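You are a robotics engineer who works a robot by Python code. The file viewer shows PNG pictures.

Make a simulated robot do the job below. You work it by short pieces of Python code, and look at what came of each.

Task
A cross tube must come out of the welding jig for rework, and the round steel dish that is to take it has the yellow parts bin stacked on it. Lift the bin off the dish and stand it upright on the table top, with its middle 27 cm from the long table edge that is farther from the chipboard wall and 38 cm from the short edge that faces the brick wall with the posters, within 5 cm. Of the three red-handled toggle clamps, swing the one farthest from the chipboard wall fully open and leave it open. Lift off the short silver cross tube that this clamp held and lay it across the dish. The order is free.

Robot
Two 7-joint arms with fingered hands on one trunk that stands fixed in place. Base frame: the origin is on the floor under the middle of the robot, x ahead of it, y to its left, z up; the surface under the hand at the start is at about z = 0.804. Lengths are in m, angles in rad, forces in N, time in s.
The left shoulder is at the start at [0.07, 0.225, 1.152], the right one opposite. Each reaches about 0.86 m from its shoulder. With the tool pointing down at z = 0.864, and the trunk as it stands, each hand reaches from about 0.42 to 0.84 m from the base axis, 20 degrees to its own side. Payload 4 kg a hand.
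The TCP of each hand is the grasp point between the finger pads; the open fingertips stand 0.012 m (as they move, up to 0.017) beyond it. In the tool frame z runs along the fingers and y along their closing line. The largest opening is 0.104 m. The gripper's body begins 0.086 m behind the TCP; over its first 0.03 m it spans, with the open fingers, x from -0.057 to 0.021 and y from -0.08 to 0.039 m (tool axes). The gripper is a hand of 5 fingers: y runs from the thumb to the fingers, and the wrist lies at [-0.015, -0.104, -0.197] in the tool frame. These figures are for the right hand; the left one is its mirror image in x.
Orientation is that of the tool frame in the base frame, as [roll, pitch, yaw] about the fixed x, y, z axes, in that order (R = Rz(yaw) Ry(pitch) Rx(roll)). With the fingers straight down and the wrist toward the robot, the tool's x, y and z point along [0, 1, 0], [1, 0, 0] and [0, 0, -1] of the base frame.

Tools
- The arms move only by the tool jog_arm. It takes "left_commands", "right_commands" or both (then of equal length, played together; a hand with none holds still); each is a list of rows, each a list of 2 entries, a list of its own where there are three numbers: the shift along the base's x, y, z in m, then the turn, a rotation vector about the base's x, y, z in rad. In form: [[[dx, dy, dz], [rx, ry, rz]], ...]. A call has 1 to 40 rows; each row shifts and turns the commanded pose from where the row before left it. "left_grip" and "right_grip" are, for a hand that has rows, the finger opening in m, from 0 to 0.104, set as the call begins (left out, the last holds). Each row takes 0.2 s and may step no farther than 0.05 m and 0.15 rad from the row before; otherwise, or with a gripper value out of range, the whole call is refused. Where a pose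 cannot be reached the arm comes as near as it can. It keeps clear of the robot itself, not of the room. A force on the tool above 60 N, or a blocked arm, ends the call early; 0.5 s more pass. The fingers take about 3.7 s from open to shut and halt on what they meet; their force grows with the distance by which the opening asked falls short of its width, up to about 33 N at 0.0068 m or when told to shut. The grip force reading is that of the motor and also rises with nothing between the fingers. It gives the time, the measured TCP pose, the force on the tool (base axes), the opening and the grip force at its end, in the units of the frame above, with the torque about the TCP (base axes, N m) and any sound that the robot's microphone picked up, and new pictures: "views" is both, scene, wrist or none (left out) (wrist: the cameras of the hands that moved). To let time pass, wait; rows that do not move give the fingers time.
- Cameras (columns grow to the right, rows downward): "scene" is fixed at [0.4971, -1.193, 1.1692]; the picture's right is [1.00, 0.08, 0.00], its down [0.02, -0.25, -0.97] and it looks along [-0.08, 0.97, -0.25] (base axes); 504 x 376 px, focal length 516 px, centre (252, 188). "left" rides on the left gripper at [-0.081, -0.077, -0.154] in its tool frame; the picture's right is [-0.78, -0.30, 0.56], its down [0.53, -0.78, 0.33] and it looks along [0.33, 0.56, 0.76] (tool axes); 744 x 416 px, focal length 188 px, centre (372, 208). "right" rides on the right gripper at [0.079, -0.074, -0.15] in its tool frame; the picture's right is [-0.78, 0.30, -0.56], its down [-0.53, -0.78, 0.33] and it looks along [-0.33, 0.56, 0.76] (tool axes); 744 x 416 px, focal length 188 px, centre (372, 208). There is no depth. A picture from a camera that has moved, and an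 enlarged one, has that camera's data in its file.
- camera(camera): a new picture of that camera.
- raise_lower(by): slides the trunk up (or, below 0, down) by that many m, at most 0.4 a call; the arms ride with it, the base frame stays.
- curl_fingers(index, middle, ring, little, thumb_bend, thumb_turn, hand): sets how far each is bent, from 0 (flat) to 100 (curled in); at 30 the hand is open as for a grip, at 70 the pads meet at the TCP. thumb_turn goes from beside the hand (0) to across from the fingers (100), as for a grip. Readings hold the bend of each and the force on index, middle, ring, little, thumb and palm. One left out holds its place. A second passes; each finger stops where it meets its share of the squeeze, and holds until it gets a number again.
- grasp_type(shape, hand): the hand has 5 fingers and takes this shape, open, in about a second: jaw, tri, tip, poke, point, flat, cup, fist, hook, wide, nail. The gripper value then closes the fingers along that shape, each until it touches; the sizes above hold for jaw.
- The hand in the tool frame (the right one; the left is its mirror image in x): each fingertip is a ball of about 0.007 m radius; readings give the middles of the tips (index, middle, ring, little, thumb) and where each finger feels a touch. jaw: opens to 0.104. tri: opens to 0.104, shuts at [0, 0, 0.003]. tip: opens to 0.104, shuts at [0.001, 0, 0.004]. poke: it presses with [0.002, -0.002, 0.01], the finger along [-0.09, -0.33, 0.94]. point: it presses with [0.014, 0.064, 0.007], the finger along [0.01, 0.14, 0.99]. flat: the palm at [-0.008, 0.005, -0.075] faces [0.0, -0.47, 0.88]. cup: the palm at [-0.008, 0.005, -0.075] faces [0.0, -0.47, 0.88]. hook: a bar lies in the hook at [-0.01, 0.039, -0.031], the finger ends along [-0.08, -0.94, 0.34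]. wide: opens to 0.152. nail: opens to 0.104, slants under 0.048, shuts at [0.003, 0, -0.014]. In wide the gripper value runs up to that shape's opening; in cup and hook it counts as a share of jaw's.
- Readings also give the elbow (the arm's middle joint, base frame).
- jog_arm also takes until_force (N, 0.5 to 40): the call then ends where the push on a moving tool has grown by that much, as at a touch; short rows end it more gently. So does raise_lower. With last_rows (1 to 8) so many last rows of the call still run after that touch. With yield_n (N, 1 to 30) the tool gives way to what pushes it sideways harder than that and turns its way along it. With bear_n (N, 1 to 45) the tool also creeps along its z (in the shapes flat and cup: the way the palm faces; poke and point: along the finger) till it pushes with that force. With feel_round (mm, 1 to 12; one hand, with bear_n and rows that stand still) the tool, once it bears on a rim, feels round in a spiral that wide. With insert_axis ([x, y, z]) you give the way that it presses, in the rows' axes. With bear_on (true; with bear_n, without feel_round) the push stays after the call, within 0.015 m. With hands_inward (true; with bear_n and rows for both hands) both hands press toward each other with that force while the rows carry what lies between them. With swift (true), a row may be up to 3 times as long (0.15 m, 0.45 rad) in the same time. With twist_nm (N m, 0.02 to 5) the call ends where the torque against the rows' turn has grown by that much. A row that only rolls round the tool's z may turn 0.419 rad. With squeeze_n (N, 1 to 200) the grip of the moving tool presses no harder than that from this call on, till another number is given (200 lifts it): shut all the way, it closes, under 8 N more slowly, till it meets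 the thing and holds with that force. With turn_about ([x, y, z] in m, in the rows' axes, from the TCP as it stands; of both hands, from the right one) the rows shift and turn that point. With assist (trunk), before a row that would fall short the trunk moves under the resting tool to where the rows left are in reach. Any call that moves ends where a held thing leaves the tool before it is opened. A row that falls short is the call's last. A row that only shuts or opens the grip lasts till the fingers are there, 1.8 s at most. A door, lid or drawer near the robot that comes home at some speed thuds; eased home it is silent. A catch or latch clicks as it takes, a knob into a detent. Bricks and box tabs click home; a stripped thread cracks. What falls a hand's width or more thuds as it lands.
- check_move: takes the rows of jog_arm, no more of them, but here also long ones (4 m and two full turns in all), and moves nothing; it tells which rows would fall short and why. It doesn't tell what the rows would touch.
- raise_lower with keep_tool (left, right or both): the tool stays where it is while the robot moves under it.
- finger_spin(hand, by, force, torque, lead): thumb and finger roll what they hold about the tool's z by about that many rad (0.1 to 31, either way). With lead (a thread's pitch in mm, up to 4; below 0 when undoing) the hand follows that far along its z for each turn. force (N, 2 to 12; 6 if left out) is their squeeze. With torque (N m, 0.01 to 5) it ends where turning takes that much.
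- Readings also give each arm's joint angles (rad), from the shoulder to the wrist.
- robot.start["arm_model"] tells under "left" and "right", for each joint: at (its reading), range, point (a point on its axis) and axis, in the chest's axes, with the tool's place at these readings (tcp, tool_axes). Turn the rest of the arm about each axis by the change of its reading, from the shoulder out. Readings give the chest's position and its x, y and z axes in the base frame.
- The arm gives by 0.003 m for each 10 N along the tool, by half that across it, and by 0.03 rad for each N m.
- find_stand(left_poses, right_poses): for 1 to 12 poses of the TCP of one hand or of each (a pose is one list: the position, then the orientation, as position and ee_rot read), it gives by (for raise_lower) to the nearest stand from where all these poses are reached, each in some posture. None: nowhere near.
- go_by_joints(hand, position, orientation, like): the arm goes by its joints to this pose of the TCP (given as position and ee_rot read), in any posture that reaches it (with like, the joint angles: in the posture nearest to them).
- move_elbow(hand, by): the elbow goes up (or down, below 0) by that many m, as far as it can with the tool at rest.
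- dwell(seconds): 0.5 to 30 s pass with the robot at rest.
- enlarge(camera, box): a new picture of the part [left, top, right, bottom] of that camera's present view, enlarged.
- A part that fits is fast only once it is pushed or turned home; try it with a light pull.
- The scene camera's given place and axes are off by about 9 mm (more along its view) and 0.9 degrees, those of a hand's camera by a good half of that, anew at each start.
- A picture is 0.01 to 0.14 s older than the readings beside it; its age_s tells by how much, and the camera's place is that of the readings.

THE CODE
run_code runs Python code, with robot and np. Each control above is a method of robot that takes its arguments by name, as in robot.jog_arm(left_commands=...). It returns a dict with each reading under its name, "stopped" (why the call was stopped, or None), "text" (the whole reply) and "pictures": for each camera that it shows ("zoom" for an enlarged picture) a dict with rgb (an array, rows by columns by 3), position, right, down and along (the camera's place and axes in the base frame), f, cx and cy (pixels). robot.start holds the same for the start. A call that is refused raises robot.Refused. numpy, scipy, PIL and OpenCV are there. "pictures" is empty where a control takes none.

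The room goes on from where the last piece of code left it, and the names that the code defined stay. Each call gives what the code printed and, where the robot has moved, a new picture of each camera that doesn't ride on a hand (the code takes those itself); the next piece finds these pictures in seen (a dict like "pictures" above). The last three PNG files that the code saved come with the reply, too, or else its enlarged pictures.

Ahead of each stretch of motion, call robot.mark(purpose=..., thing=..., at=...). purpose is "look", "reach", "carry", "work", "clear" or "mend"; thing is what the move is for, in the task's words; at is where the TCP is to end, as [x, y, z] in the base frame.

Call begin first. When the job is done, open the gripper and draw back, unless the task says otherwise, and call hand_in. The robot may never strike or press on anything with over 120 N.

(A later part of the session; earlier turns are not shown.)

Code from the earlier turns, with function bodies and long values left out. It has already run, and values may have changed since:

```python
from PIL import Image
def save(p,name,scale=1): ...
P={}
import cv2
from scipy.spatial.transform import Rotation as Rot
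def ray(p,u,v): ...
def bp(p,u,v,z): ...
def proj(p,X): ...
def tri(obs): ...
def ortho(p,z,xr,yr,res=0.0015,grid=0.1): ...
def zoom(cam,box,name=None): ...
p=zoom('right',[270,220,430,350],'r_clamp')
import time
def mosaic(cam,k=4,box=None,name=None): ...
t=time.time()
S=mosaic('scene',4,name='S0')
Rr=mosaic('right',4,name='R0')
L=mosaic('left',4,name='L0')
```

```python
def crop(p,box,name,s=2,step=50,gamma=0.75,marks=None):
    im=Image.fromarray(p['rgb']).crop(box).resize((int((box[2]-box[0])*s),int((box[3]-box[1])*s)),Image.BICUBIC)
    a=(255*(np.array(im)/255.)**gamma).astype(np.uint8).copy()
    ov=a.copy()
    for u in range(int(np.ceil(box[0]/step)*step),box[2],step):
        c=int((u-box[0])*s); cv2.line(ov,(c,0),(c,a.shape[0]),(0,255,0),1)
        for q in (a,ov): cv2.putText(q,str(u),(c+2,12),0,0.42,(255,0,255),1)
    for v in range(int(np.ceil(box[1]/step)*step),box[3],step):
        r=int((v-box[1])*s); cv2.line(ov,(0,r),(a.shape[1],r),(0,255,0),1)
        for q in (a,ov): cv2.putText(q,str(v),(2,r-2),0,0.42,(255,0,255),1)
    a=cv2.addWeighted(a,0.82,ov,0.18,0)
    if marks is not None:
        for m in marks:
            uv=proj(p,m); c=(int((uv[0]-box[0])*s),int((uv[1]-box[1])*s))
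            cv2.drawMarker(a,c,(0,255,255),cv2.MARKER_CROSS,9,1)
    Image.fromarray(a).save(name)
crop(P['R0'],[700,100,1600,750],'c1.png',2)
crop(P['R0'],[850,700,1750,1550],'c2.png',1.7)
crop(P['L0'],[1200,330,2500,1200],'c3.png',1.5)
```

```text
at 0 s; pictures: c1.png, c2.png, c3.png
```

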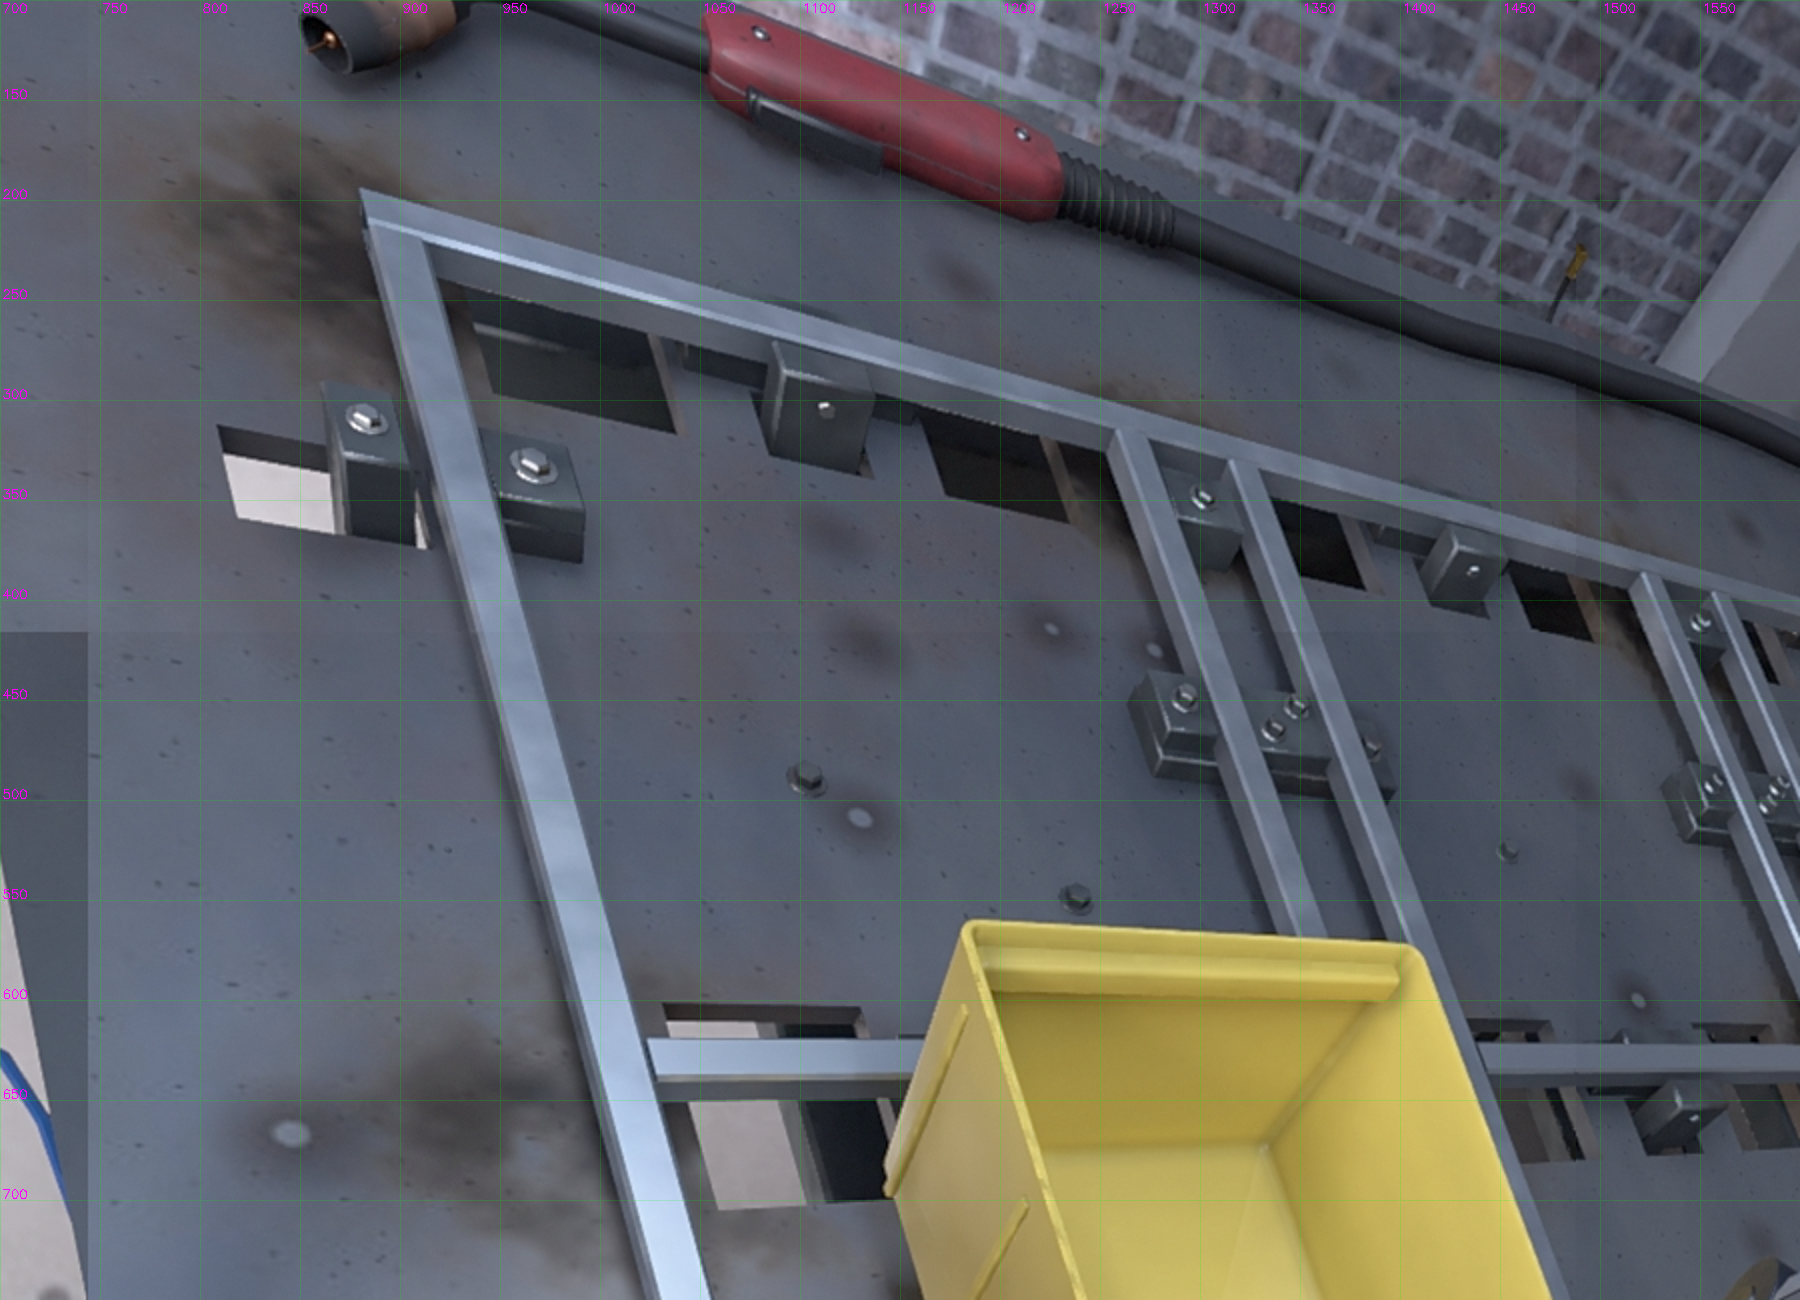

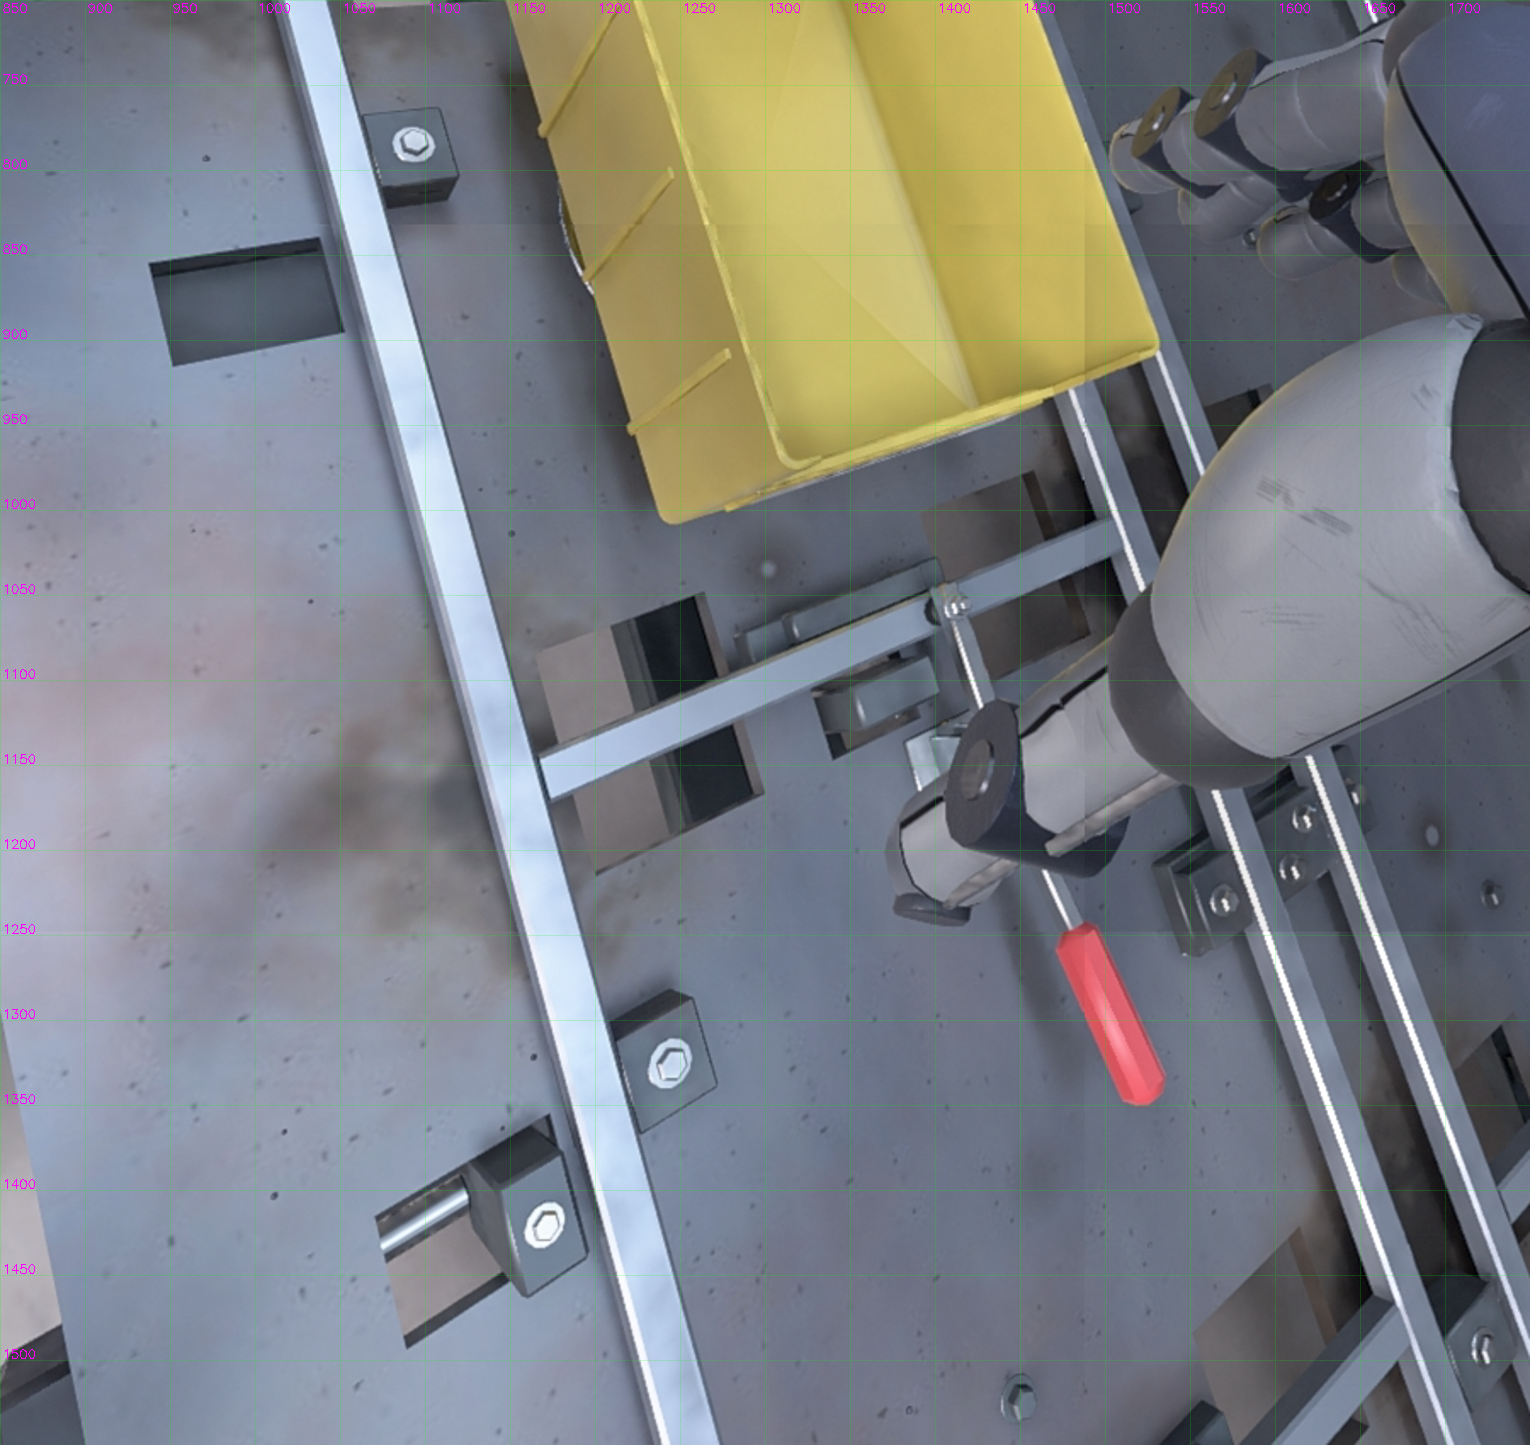

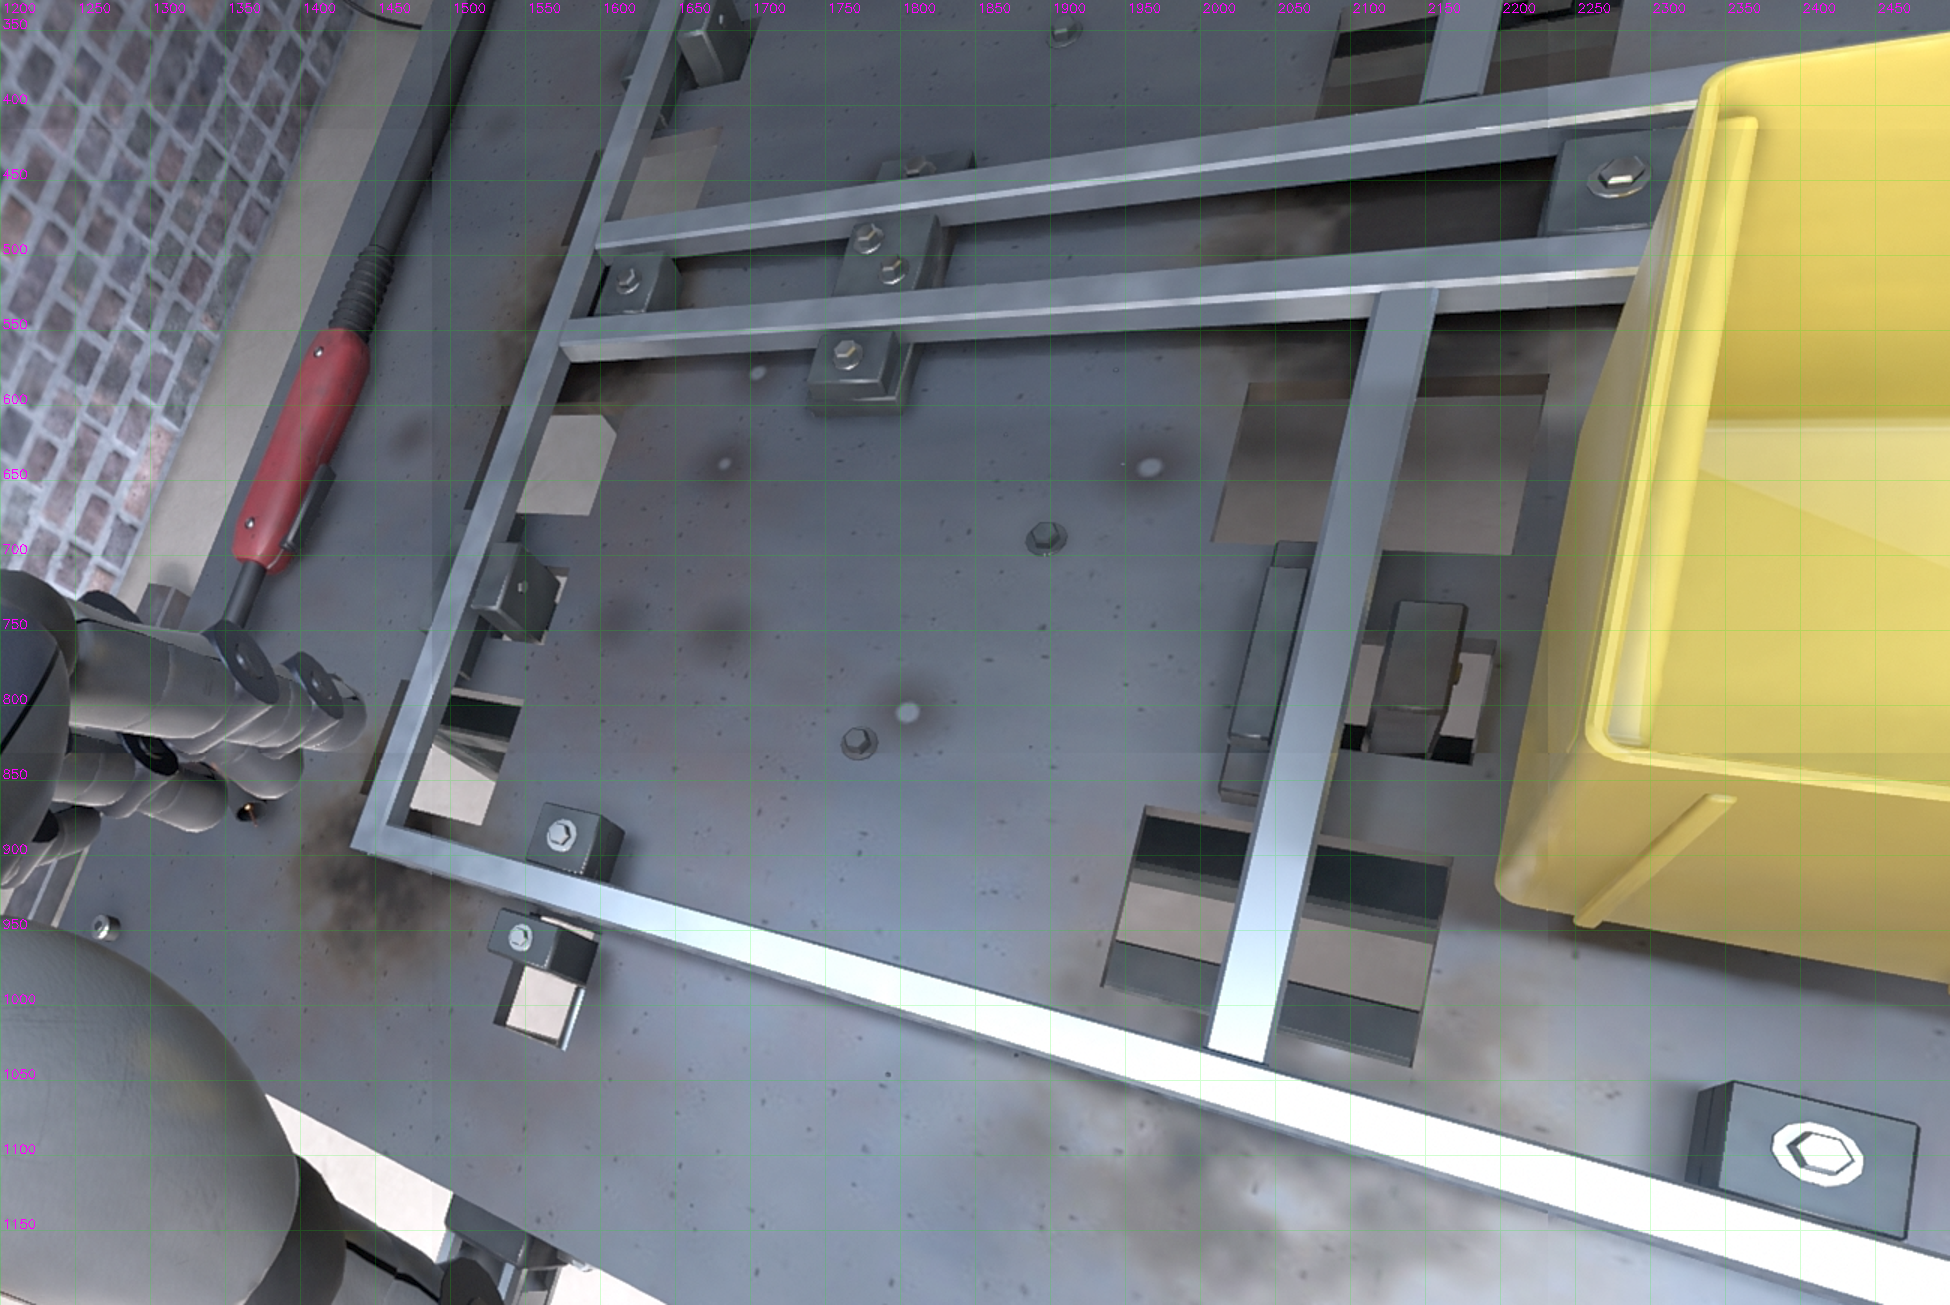

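```python
from scipy.optimize import least_squares
OBS={
'fc':{'R0':(880,194),'L0':(1434,894.7),'S0':(1692,767)},
'bA':{'R0':(883,307.5),'L0':(1545.3,954)},
'bB':{'R0':(967,330),'L0':(1572.7,885.3)},
't_s1':{'R0':(1130,509),'L0':(1805.3,804.7),'S0':(1644,943)},
't_s2':{'R0':(1225.5,414.5),'L0':(1683.3,639.3)},
't_s3':{'R0':(1277,425),'L0':(1705.3,578.7)},
't_s4':{'R0':(845.5,667),'L0':(1997,1251)},
't_s5':{'R0':(1519,600),'L0':(2089,249)},
'bT1':{'R0':(1104,486),'L0':(1770.7,823.3),'S0':(1637,921)},
'bT2':{'R0':(1239,546),'L0':(1896.7,685.3),'S0':(1747,988)},
'bC':{'R0':(1293,446.5),'L0':(1764,562.7),'S0':(1981,929)},
'ts1':{'R0':(1080.5,116.5),'L0':(1366.7,678.7)},
'ts2':{'R0':(1211,166.5),'L0':(1412.7,564)},
'bD':{'R0':(1094,783.5),'L0':(2413.3,1098.7)},
't_h1':{'R0':(937.6,854.7),'L0':(2443,1371)},
't_h2':{'R0':(951.8,915.3),'L0':(2632,1445)},
'bE':{'S0':(1836,1100),'L0':(2281,442)},
'clb':{'S0':(1025,1142),'R0':(1413.5,1056)},
'bF':{'S0':(572,1162),'R0':(1245.3,1325.3)},
'bG':{'S0':(463,1129),'R0':(1171,1421)},
'te1':{'S0':(762,1083),'R0':(1175.3,1170)},
'te2':{'S0':(794,1074),'R0':(1168,1147)},
't_h3':{'S0':(714,1186),'R0':(1200.6,1215.3)},
'bH':{'S0':(1246,1418),'R0':(1571,1230.6)},
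'cap':{'S0':(1723,723),'L0':(1268,948)},
't_d':{'S0':(226,1447),'R0':(1384.7,1529.4)},
}
def Rof(e): return Rot.from_euler('xyz',e).as_matrix()
st=robot.start
KN=[('S0',np.array(st['left_position'])+Rof(st['left_ee_rot'])@np.array(st['left_fingertips'][4]),(1281,367),6),
    ('S0',np.array(st['right_position'])+Rof(st['right_ee_rot'])@np.array(st['right_fingertips'][4]),(702,266),8)]
for k in KN: print(proj(P['S0'],k[1]),k[2])
def adj(p,c):
    M=np.stack([p['right'],p['down'],p['along']],1)
    M2=M@Rot.from_rotvec(c[3:]).as_matrix()
    q=dict(p);q['position']=p['position']+M@c[:3];q['right'],q['down'],q['along']=M2.T
    return q
CAL={k:np.zeros(6) for k in 'SRL'}
def C(n): return adj(P[n],CAL[n[0].upper()])
def BA(zsig=0.003,z0=0.804):
    global PT,ZT
    names=list(OBS)
    X0=[tri([(C(c),*uv) for c,uv in OBS[n].items()])[0] for n in names]
    x0=np.concatenate([CAL['S'],CAL['R'],CAL['L'],[0.804],np.ravel(X0)])
    def f(x,rep=False):
        cal=dict(zip('SRL',x[:18].reshape(3,6))); zt=x[18]; X=x[19:].reshape(-1,3)
        cams={}
        def cam(c):
            if c not in cams: cams[c]=adj(P[c],cal[c[0].upper()])
            return cams[c]
        r=[]
        for n,Xi in zip(names,X):
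            e=[(proj(cam(c),Xi)-uv) for c,uv in OBS[n].items()]
            r+=list(np.ravel(e)/1.5)
            if n.startswith('t_'): r.append((Xi[2]-zt)/0.0005)
            if rep: print(n,Xi,np.round(np.ravel(e),1))
        for c,Xk,uv,s in KN:
            e=(proj(cam(c),Xk)-uv); r+=list(e/s)
            if rep: print('kn',e)
        r+=list(cal['S']/[.006,.006,.01,.01,.01,.01])+list(cal['R']/[.003,.003,.004,.006,.006,.006])+list(cal['L']/[.003,.003,.004,.006,.006,.006])
        r.append((zt-z0)/zsig)
        return np.array(r)
    s=least_squares(f,x0,loss='soft_l1',f_scale=2)
    f(s.x,True)
    for k,v in zip('SRL',s.x[:18].reshape(3,6)): CAL[k]=v;print(k,v)
    ZT=s.x[18];print('zt',ZT)
    PT=dict(zip(names,s.x[19:].reshape(-1,3)))
BA(0.02)
```

```text
[1269.889   378.5819] (1281, 367)
[692.3492 264.2409] (702, 266)
fc [0.8107 0.0721 0.8324] [-0.1 -0.5  0.3 -0.6 -0.4  0.4]
bA [0.7242 0.0073 0.8345] [-0.2 -0.   0.1 -0.2]
bB [ 0.7564 -0.0266  0.8319] [ 0.1 -0.  -0.   0.1]
t_s1 [ 0.7343 -0.1694  0.8039] [-0.3  0.3 -0.   0.1  0.3  0.2]
t_s2 [ 0.8909 -0.1665  0.8038] [ 0.1  0.  -0.1  0.1]
t_s3 [ 0.9245 -0.2019  0.8038] [ 0.1  0.2 -0.2  0.1]
t_s4 [ 0.5052 -0.128   0.8038] [-0.1 -0.   0.1 -0.1]
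t_s5 [ 0.9536 -0.4865  0.8038] [-1.   0.3 -0.1 -0.5]
bT1 [ 0.7344 -0.1475  0.8081] [ 0.2  0.3 -0.7 -0.9 -0.9  0.2]
bT2 [ 0.7657 -0.2464  0.8105] [-0.1  0.6 -0.2 -0.   0.1 -0.2]
bC [ 0.8752 -0.2315  0.8374] [ 0.6  0.3 -0.   0.6  0.2 -0.3]
ts1 [1.0483 0.0734 0.8296] [ 0.4 -0.1 -0.1  0.4]
ts2 [ 1.1218 -0.0127  0.8362] [ 1.  -0.4  0.1  0.9]
bD [ 0.5086 -0.2762  0.8325] [-1.1  0.1  0.2 -0.6]
t_h1 [ 0.4338 -0.2319  0.8038] [-0.1 -0.2  0.1 -0.1]
t_h2 [ 0.4074 -0.2587  0.8038] [ 0.2 -0.1 -0.   0.1]
bE [ 0.7524 -0.4264  0.8344] [ 1.1 -0.6  0.7  1.4]
clb [ 0.4453 -0.5375  0.8592] [ 0.3 -0.1 -0.2  0.5]
bF [ 0.2761 -0.5117  0.8331] [ 0.8  0.1 -0.   1. ]
bG [ 0.2287 -0.4935  0.8361] [0.4 0.1 0.  0.5]
te1 [ 0.3317 -0.4364  0.8328] [ 0.8 -0.1 -0.1  1. ]
te2 [ 0.342  -0.4261  0.8324] [-1.1  0.1  0.2 -1.5]
t_h3 [ 0.318  -0.4689  0.8036] [ 0.1 -0.6  0.4  0.4]
bH [ 0.5179 -0.6726  0.8412] [  -1.2    0.4    1.1 -182. ]
cap [0.8752 0.2576 0.8147] [-0.7  0.4 -0.5 -0.9]
t_d [ 0.2067 -0.6535  0.8039] [-0.2  0.2 -0.4 -0.4]
kn [ 2.193  -1.1713]
kn [ 0.5855 -7.3085]
S [ 0.0012 -0.0044  0.0008 -0.0088 -0.0081  0.0057]
R [ 0.0001 -0.0023 -0.0192  0.0106 -0.0061  0.0025]
L [ 0.0028 -0.0023  0.0024  0.0008  0.0026  0.0052]
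zt 0.8038244195762039
at 0 s; pictures: none, as the robot has not moved
```

```python
del OBS['bH']
CAL={k:np.zeros(6) for k in 'SRL'}
BA(0.02)
```

```text
fc [0.8094 0.0698 0.8326] [-0.4 -0.2  0.4 -0.4 -0.   0. ]
bA [0.7234 0.0056 0.8346] [-0.2 -0.   0.1 -0.2]
bB [ 0.7557 -0.0283  0.8318] [ 0. -0. -0.  0.]
t_s1 [ 0.7336 -0.1707  0.8038] [-0.4  0.1  0.1  0.2  0.3  0.4]
t_s2 [ 0.8898 -0.168   0.8037] [ 0.1 -0.1  0.   0.1]
t_s3 [ 0.9233 -0.2034  0.8037] [ 0.1  0.1 -0.1  0.1]
t_s4 [ 0.505  -0.129   0.8037] [-0.1 -0.1  0.1 -0. ]
t_s5 [ 0.9525 -0.4878  0.8037] [-0.5 -0.   0.  -0.3]
bT1 [ 0.7336 -0.1488  0.808 ] [ 0.1  0.2 -0.6 -0.8 -0.8  0.3]
bT2 [ 0.765  -0.2476  0.8104] [ 0.   0.3 -0.2 -0.1 -0.  -0.1]
bC [ 0.8743 -0.2328  0.8372] [ 0.6 -0.   0.   0.5  0.1 -0.1]
ts1 [1.0448 0.0699 0.8308] [ 0.1 -0.  -0.   0.1]
ts2 [ 1.1199 -0.015   0.8361] [ 0.7 -0.3  0.1  0.7]
bD [ 0.5082 -0.277   0.8322] [-1.   0.1  0.2 -0.6]
t_h1 [ 0.4334 -0.2327  0.8037] [-0.  -0.1  0.   0. ]
t_h2 [ 0.407  -0.2594  0.8037] [ 0.4  0.  -0.1  0.2]
bE [ 0.752  -0.4276  0.8344] [ 0.6 -0.3  0.4  0.8]
clb [ 0.4452 -0.5376  0.8591] [-0.4  0.1  0.2 -0.7]
bF [ 0.2756 -0.5115  0.8331] [ 0.6  0.  -0.   0.8]
bG [ 0.2282 -0.4933  0.8362] [0.6 0.1 0.  0.7]
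te1 [ 0.3313 -0.4364  0.8329] [ 0.5 -0.  -0.1  0.7]
te2 [ 0.3416 -0.4262  0.8325] [-1.4  0.1  0.3 -1.8]
t_h3 [ 0.3175 -0.4688  0.8036] [-0.  -0.4  0.3  0.1]
cap [0.873  0.2536 0.815 ] [-0.4  0.2 -0.3 -0.5]
t_d [ 0.206  -0.6532  0.8038] [-0.2  0.1 -0.2 -0.4]
kn [ 2.5708 -1.1396]
kn [-0.0725 -5.3614]
S [ 0.0032 -0.0049 -0.0004 -0.0092 -0.0105  0.0072]
R [-0.0001 -0.0016 -0.0184  0.0094 -0.006   0.0039]
L [ 0.0031 -0.002   0.0031  0.0017  0.0056  0.0052]
zt 0.8037052620181421
at 0 s; pictures: none, as the robot has not moved
```

```python
def tips(r,h): return np.array(r[h+'_position'])+np.array(r[h+'_fingertips'])@Rof(r[h+'_ee_rot']).T
print(proj(P['R0'],tips(st,'right')),proj(C('R0'),tips(st,'right')))
print(proj(P['L0'],tips(st,'left')),proj(C('L0'),tips(st,'left')))
crop(C('R0'),[1300,680,1800,1300],'c1.png',2,marks=tips(st,'right'))
crop(C('L0'),[1200,700,1700,1350],'c2.png',2,marks=tips(st,'left'))
crop(C('S0'),[650,150,1600,420],'c3.png',2,marks=np.vstack([tips(st,'left'),tips(st,'right')]))
```

```text
[[1527.2665  789.0345]
 [1571.8667  817.0215]
 [1621.1922  846.7798]
 [1704.5396  857.7869]
 [1398.0072 1232.8296]] [[1528.9767  804.6406]
 [1570.3876  830.0285]
 [1616.202   857.332 ]
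 [1692.8357  867.3579]
 [1414.052  1205.248 ]]
[[1443.9492  792.1011]
 [1400.9751  818.8081]
 [1351.4191  844.9951]
 [1269.5405  859.1859]
 [1570.2366 1228.5969]] [[1428.2569  800.027 ]
 [1385.1363  827.131 ]
 [1335.1282  853.8574]
 [1251.2838  869.0805]
 [1554.745  1247.4527]]
at 0 s; pictures: c1.png, c2.png, c3.png
```

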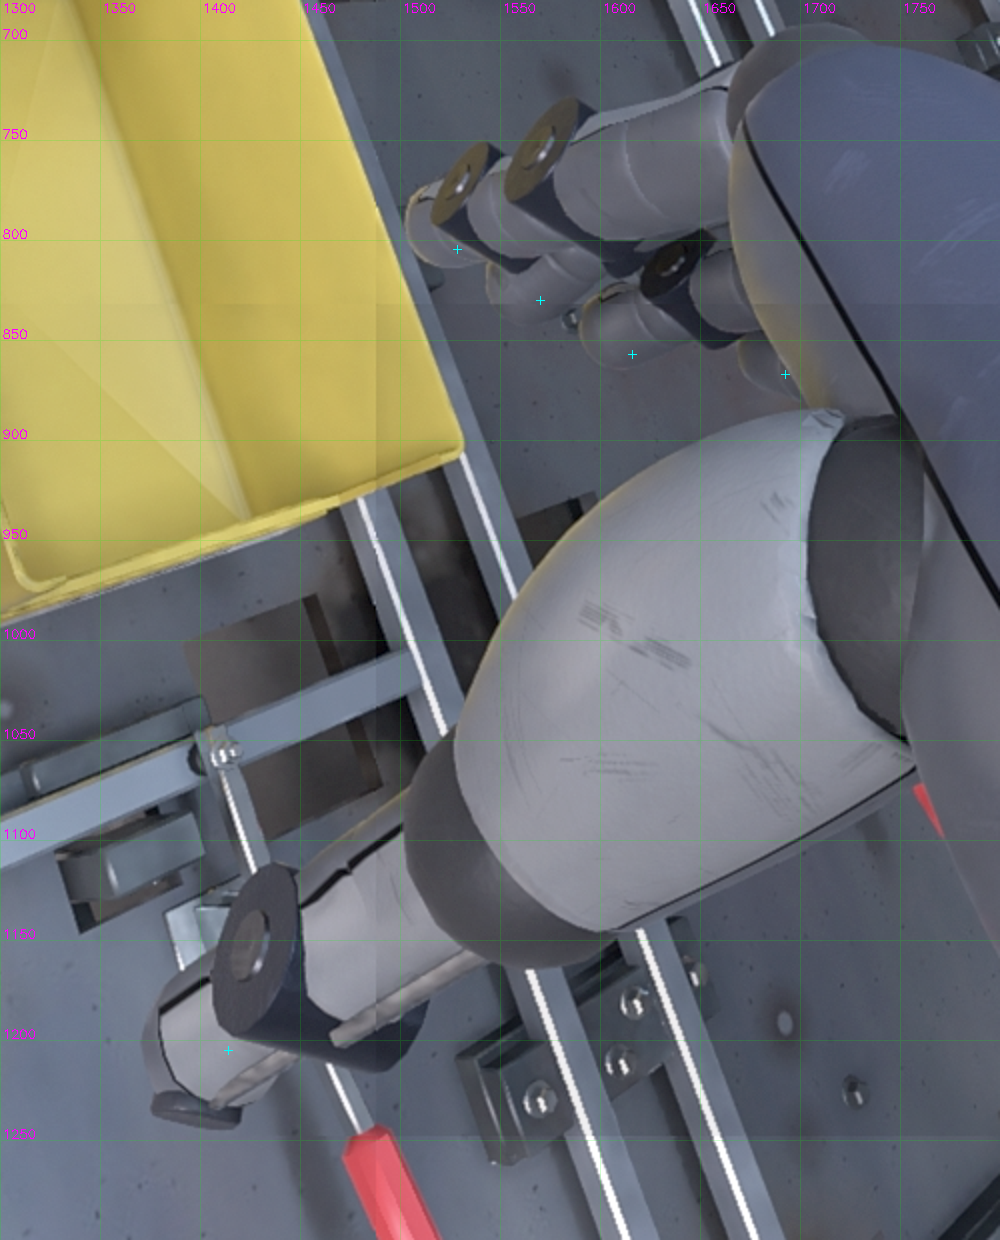

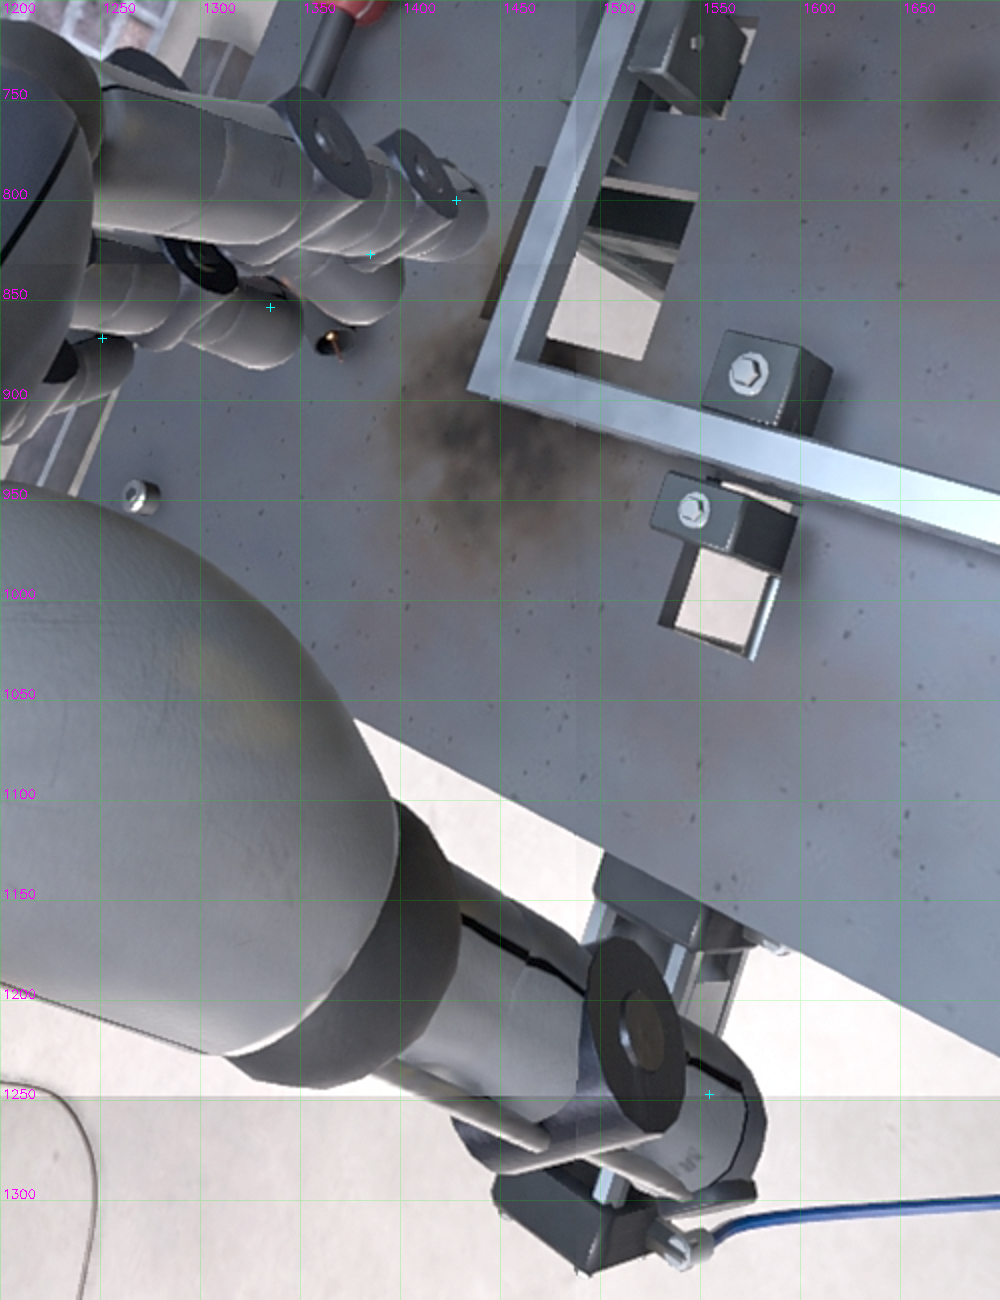

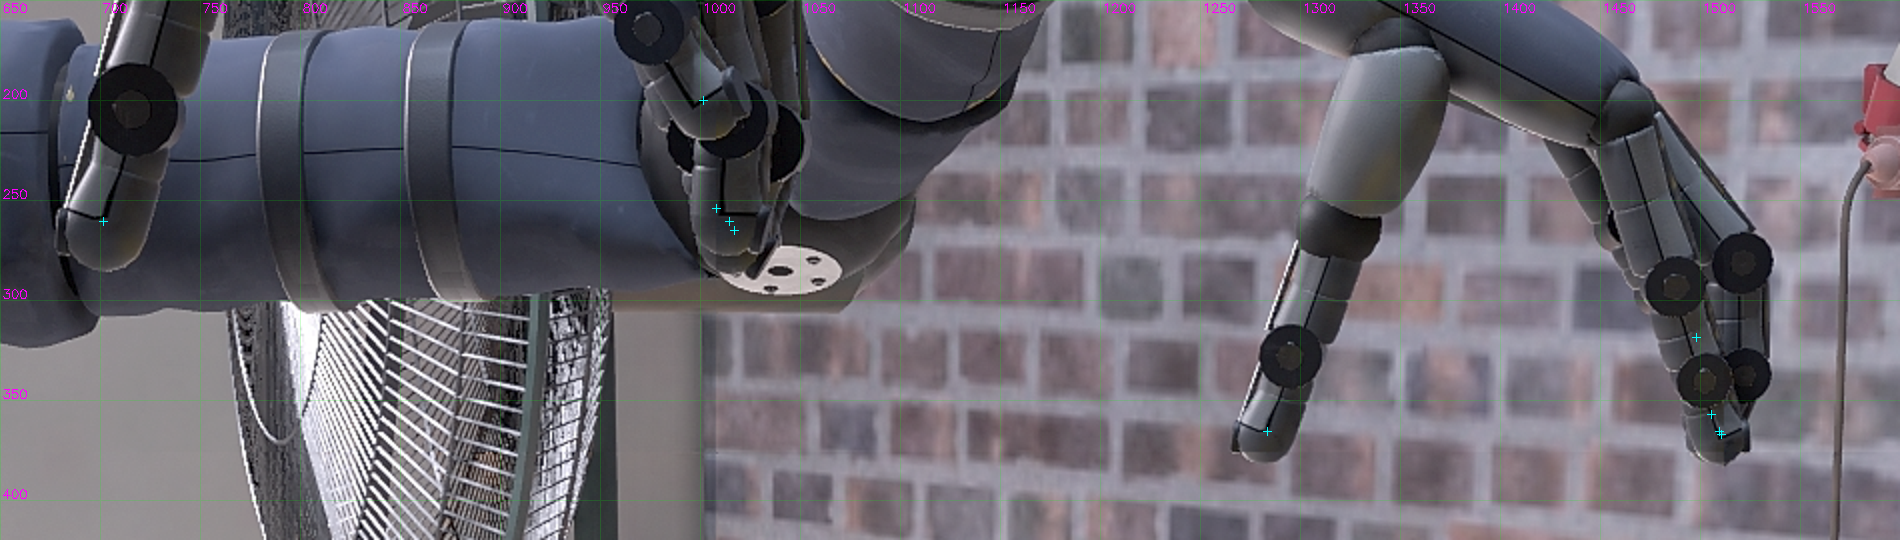

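```python
tr=tips(st,'right');tl=tips(st,'left')
KN=KN[:2]
for i,uv in zip([0,1,2,4],[(1527,789),(1568,818),(1615,840),(1408,1198)]): KN.append(('R0',tr[i],uv,5))
for i,uv in zip([0,1,2,4],[(1418,805),(1376,837),(1325,858),(1543,1260)]): KN.append(('L0',tl[i],uv,5))
KN[0]=('S0',KN[0][1],(1282.5,366),2);KN[1]=('S0',KN[1][1],(702,263),3)
BA(0.02)
S_,R_,L_=C('S0'),C('R0'),C('L0')
# long edge
E=[bp(R_,u/0.65,v/0.65,ZT) for u,v in [(392,30),(420,175),(490,525),(520,680),(570,930)]]+[bp(L_,*uv,ZT) for uv in [(1378,1060),(1502,1124),(1700,1229)]]+[bp(S_,*uv,ZT) for uv in [(0,1221),(360,1113),(940,944)]]
E=np.array(E);print(E)
m=E.mean(0);d=np.linalg.svd(E-m)[2][0]; d*=np.sign(d[0]); print(np.degrees(np.arctan2(d[1],d[0])), (E-m)@np.array([-d[1],d[0],0]))
E2=np.array([bp(L_,1200+u/1.5,330+v/1.5,ZT) for u,v in [(192,595),(300,325),(420,30)]]+[bp(S_,*uv,ZT) for uv in [(1708,716),(1840,740)]]+[bp(R_,700+u/2,100+v/2,ZT) for u,v in [(1655,362),(1100,140)]]);print(E2,(E2-m)@d)
```

```text
fc [0.8084 0.0645 0.8328] [-0.3 -0.   0.2 -0.3  0.  -0. ]
bA [0.7233 0.0012 0.834 ] [-0.1 -0.   0.1 -0.1]
bB [ 0.7553 -0.0328  0.8314] [ 0.1 -0.  -0.   0.1]
t_s1 [ 0.7326 -0.1748  0.8037] [-0.3 -0.1  0.2  0.3  0.4  0.5]
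t_s2 [ 0.8883 -0.1726  0.8036] [ 0.1 -0.   0.   0. ]
t_s3 [ 0.9216 -0.2081  0.8036] [ 0.   0.1 -0.1  0. ]
t_s4 [ 0.5047 -0.1325  0.8035] [-0.1 -0.6  0.3 -0.1]
t_s5 [ 0.95   -0.492   0.8036] [-0.3 -0.1  0.1 -0.2]
bT1 [ 0.7326 -0.1531  0.808 ] [ 0.2 -0.  -0.5 -0.7 -0.8  0.3]
bT2 [ 0.7639 -0.2517  0.8101] [ 0.2  0.2 -0.1  0.  -0.1 -0. ]
bC [ 0.873  -0.2373  0.8366] [ 0.6 -0.   0.1  0.6  0.1 -0.2]
ts1 [1.0372 0.0609 0.8349] [-0.1  0.   0.  -0.1]
ts2 [ 1.1129 -0.0224  0.8388] [ 0.3 -0.1  0.   0.3]
bD [ 0.5074 -0.2804  0.8316] [-0.7  0.1  0.1 -0.4]
t_h1 [ 0.4328 -0.2358  0.8035] [-0.1 -0.2  0.1 -0. ]
t_h2 [ 0.4062 -0.2625  0.8036] [ 0.2  0.1 -0.1  0.1]
bE [ 0.7507 -0.4317  0.834 ] [ 0.6 -0.3  0.4  0.8]
clb [ 0.4442 -0.5398  0.8587] [-0.9  0.2  0.4 -1.8]
bF [ 0.2747 -0.5132  0.8331] [ 0.6  0.  -0.   0.8]
bG [ 0.2274 -0.495   0.8365] [0.9 0.1 0.1 1. ]
te1 [ 0.3305 -0.4386  0.8331] [ 0.3 -0.  -0.1  0.4]
te2 [ 0.3407 -0.4284  0.8327] [-1.6  0.1  0.3 -2.2]
t_h3 [ 0.3166 -0.4708  0.8035] [-0.1 -0.1  0.1 -0.1]
cap [0.8716 0.2459 0.8158] [-0.4  0.3 -0.3 -0.5]
t_d [ 0.2047 -0.6544  0.8036] [0.1 0.  0.  0.2]
kn [ 0.1082 -0.5128]
kn [ 0.8334 -2.0765]
kn [-1.4211  5.1759]
kn [-0.5155  1.9655]
kn [-1.2505  7.3989]
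kn [ 1.4807 -2.0379]
kn [-0.1449  1.8953]
kn [-1.0415 -3.0796]
kn [0.0212 2.7056]
kn [-0.4359 -3.0947]
S [ 0.0025 -0.0026 -0.0025 -0.0073 -0.0103  0.0104]
R [ 0.0008  0.0013 -0.0165  0.0086 -0.0052  0.0068]
L [ 0.0051 -0.0038  0.0031  0.002   0.0099  0.0076]
zt 0.8035655372364672
[[ 0.7902  0.2253  0.8036]
 [ 0.6622  0.0975  0.8036]
 [ 0.4108 -0.1554  0.8036]
 [ 0.3187 -0.2472  0.8036]
 [ 0.1898 -0.3769  0.8036]
 [ 0.7345  0.1693  0.8036]
 [ 0.6519  0.0857  0.8036]
 [ 0.556  -0.0096  0.8036]
 [ 0.0508 -0.5166  0.8036]
 [ 0.1509 -0.4136  0.8036]
 [ 0.3725 -0.1943  0.8036]]
45.057311894240584 [ 0.0002  0.0005 -0.0002  0.0001 -0.0003  0.     -0.0006 -0.     -0.0005
  0.0013 -0.0006]
[[ 1.0585  0.1352  0.8036]
 [ 1.2002 -0.0048  0.8036]
 [ 1.3685 -0.174   0.8036]
 [ 0.8791  0.3171  0.8036]
 [ 0.9533  0.2495  0.8036]
 [ 1.5074 -0.3094  0.8036]
 [ 1.2197 -0.0196  0.8036]] [0.6155 0.6165 0.6155 0.6175 0.6221 0.6179 0.6197]
at 0 s; pictures: none, as the robot has not moved
```

```python
O=m+0.617*d; O[2]=0
ea=-d.copy(); ea[2]=0; eb=np.array([d[1],-d[0],0]); ez=np.array([0,0,1.])
MT=np.stack([ea,eb,ez],1); print(O,ea,eb,np.linalg.det(MT))
def T(X): return (np.asarray(X)-O)@MT
def B(t): return O+np.asarray(t,float)@MT.T
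def inT(p):
    q=dict(p);q['position']=T(p['position'])
    for k in ['right','down','along']: q[k]=p[k]@MT
    return q
def orthoT(p,z,ar,br,res,name,grid=0.05,gamma=0.7):
    # b up, a to the right
    q=inT(p); Q=np.array([[0,1,0],[-1,0,0],[0,0,1.]])
    for k in ['position','right','down','along']: q[k]=Q@q[k]
    q['rgb']=(255*(p['rgb']/255.)**gamma).astype(np.uint8)
    im=ortho(q,z,br,(-ar[1],-ar[0]),res,grid)
    if name: Image.fromarray(im).save(name)
    return im
print('target',B([0.38,0.27,ZT]))
orthoT(L_,ZT,(-0.05,0.9),(-0.05,0.6),0.0006,'c1.png')
orthoT(R_,0.832,(0.4,1.4),(0.0,0.6),0.0006,'c2.png')
def tt(name,**kw):
    X,res=tri([(C(c),*uv) for c,uv in kw.items()]); print(name,'T',T(X),'B',X,res); return X
tt('bin back near top',S0=(1368,661),R0=(1184,562),L0=(2264,827))
tt('bin back far top',S0=(1648,715),R0=(1408,574),L0=(2342,378))
tt('bin front near top',S0=(984,747),R0=(1313,974))
tt('bin front far top',S0=(1250,828),R0=(1529,906))
tt('bin front near bot',S0=(995,1043),R0=(1241,1007))
tt('handle end',S0=(543,1293),R0=(1524,1343))
tt('handle start',S0=(716,1269),R0=(1482,1250))
tt('tube far end',S0=(1222,1340),R0=(1510,1024))
tt('tube far end2',S0=(1250,1326),R0=(1501,1004))
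for k in ['clb','te1','te2','bD','bB','bT1','bT2','bC']: print(k,T(PT[k]))
crop(S_,[500,1040,1300,1440],'c3.png',2.4,step=20)
```

```text
[0.8802 0.3153 0.    ] [-0.7064 -0.7078  0.    ] [ 0.7078 -0.7064  0.    ] 0.9999999999999998
target [ 0.8029 -0.1444  0.8036]
bin back near top T [0.6202 0.197  0.9699] B [ 0.5816 -0.2629  0.9699] [0.001  0.0006 0.0005]
bin back far top T [0.6197 0.3422 0.9703] B [ 0.6847 -0.3651  0.9703] [0.0005 0.0004 0.0005]
bin front near top T [0.8496 0.1973 0.9696] B [ 0.4197 -0.4255  0.9696] [0.0011 0.0011]
bin front far top T [0.8508 0.3406 0.9696] B [ 0.5203 -0.5275  0.9696] [0.0001 0.0001]
bin front near bot T [0.8471 0.1997 0.8469] B [ 0.4232 -0.4254  0.8469] [0.0001 0.0001]
handle end T [1.0976 0.2976 0.8705] B [ 0.3155 -0.6719  0.8705] [0. 0.]
handle start T [1.0415 0.2981 0.8578] B [ 0.3555 -0.6324  0.8578] [0.0012 0.0012]
tube far end T [0.9224 0.3987 0.8313] B [ 0.5108 -0.6192  0.8313] [0.001 0.001]
tube far end2 T [0.9067 0.3972 0.8299] B [ 0.5209 -0.607   0.8299] [0.0002 0.0002]
clb [0.9132 0.2954 0.8587]
te1 [0.922  0.1434 0.8331]
te2 [0.9075 0.1435 0.8327]
bD [0.685  0.1569 0.8316]
bB [0.3346 0.1574 0.8314]
bT1 [0.4358 0.2264 0.808 ]
bT2 [0.4835 0.3181 0.8101]
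bC [0.3962 0.3852 0.8366]
at 0 s; pictures: c1.png, c2.png, c3.png
```

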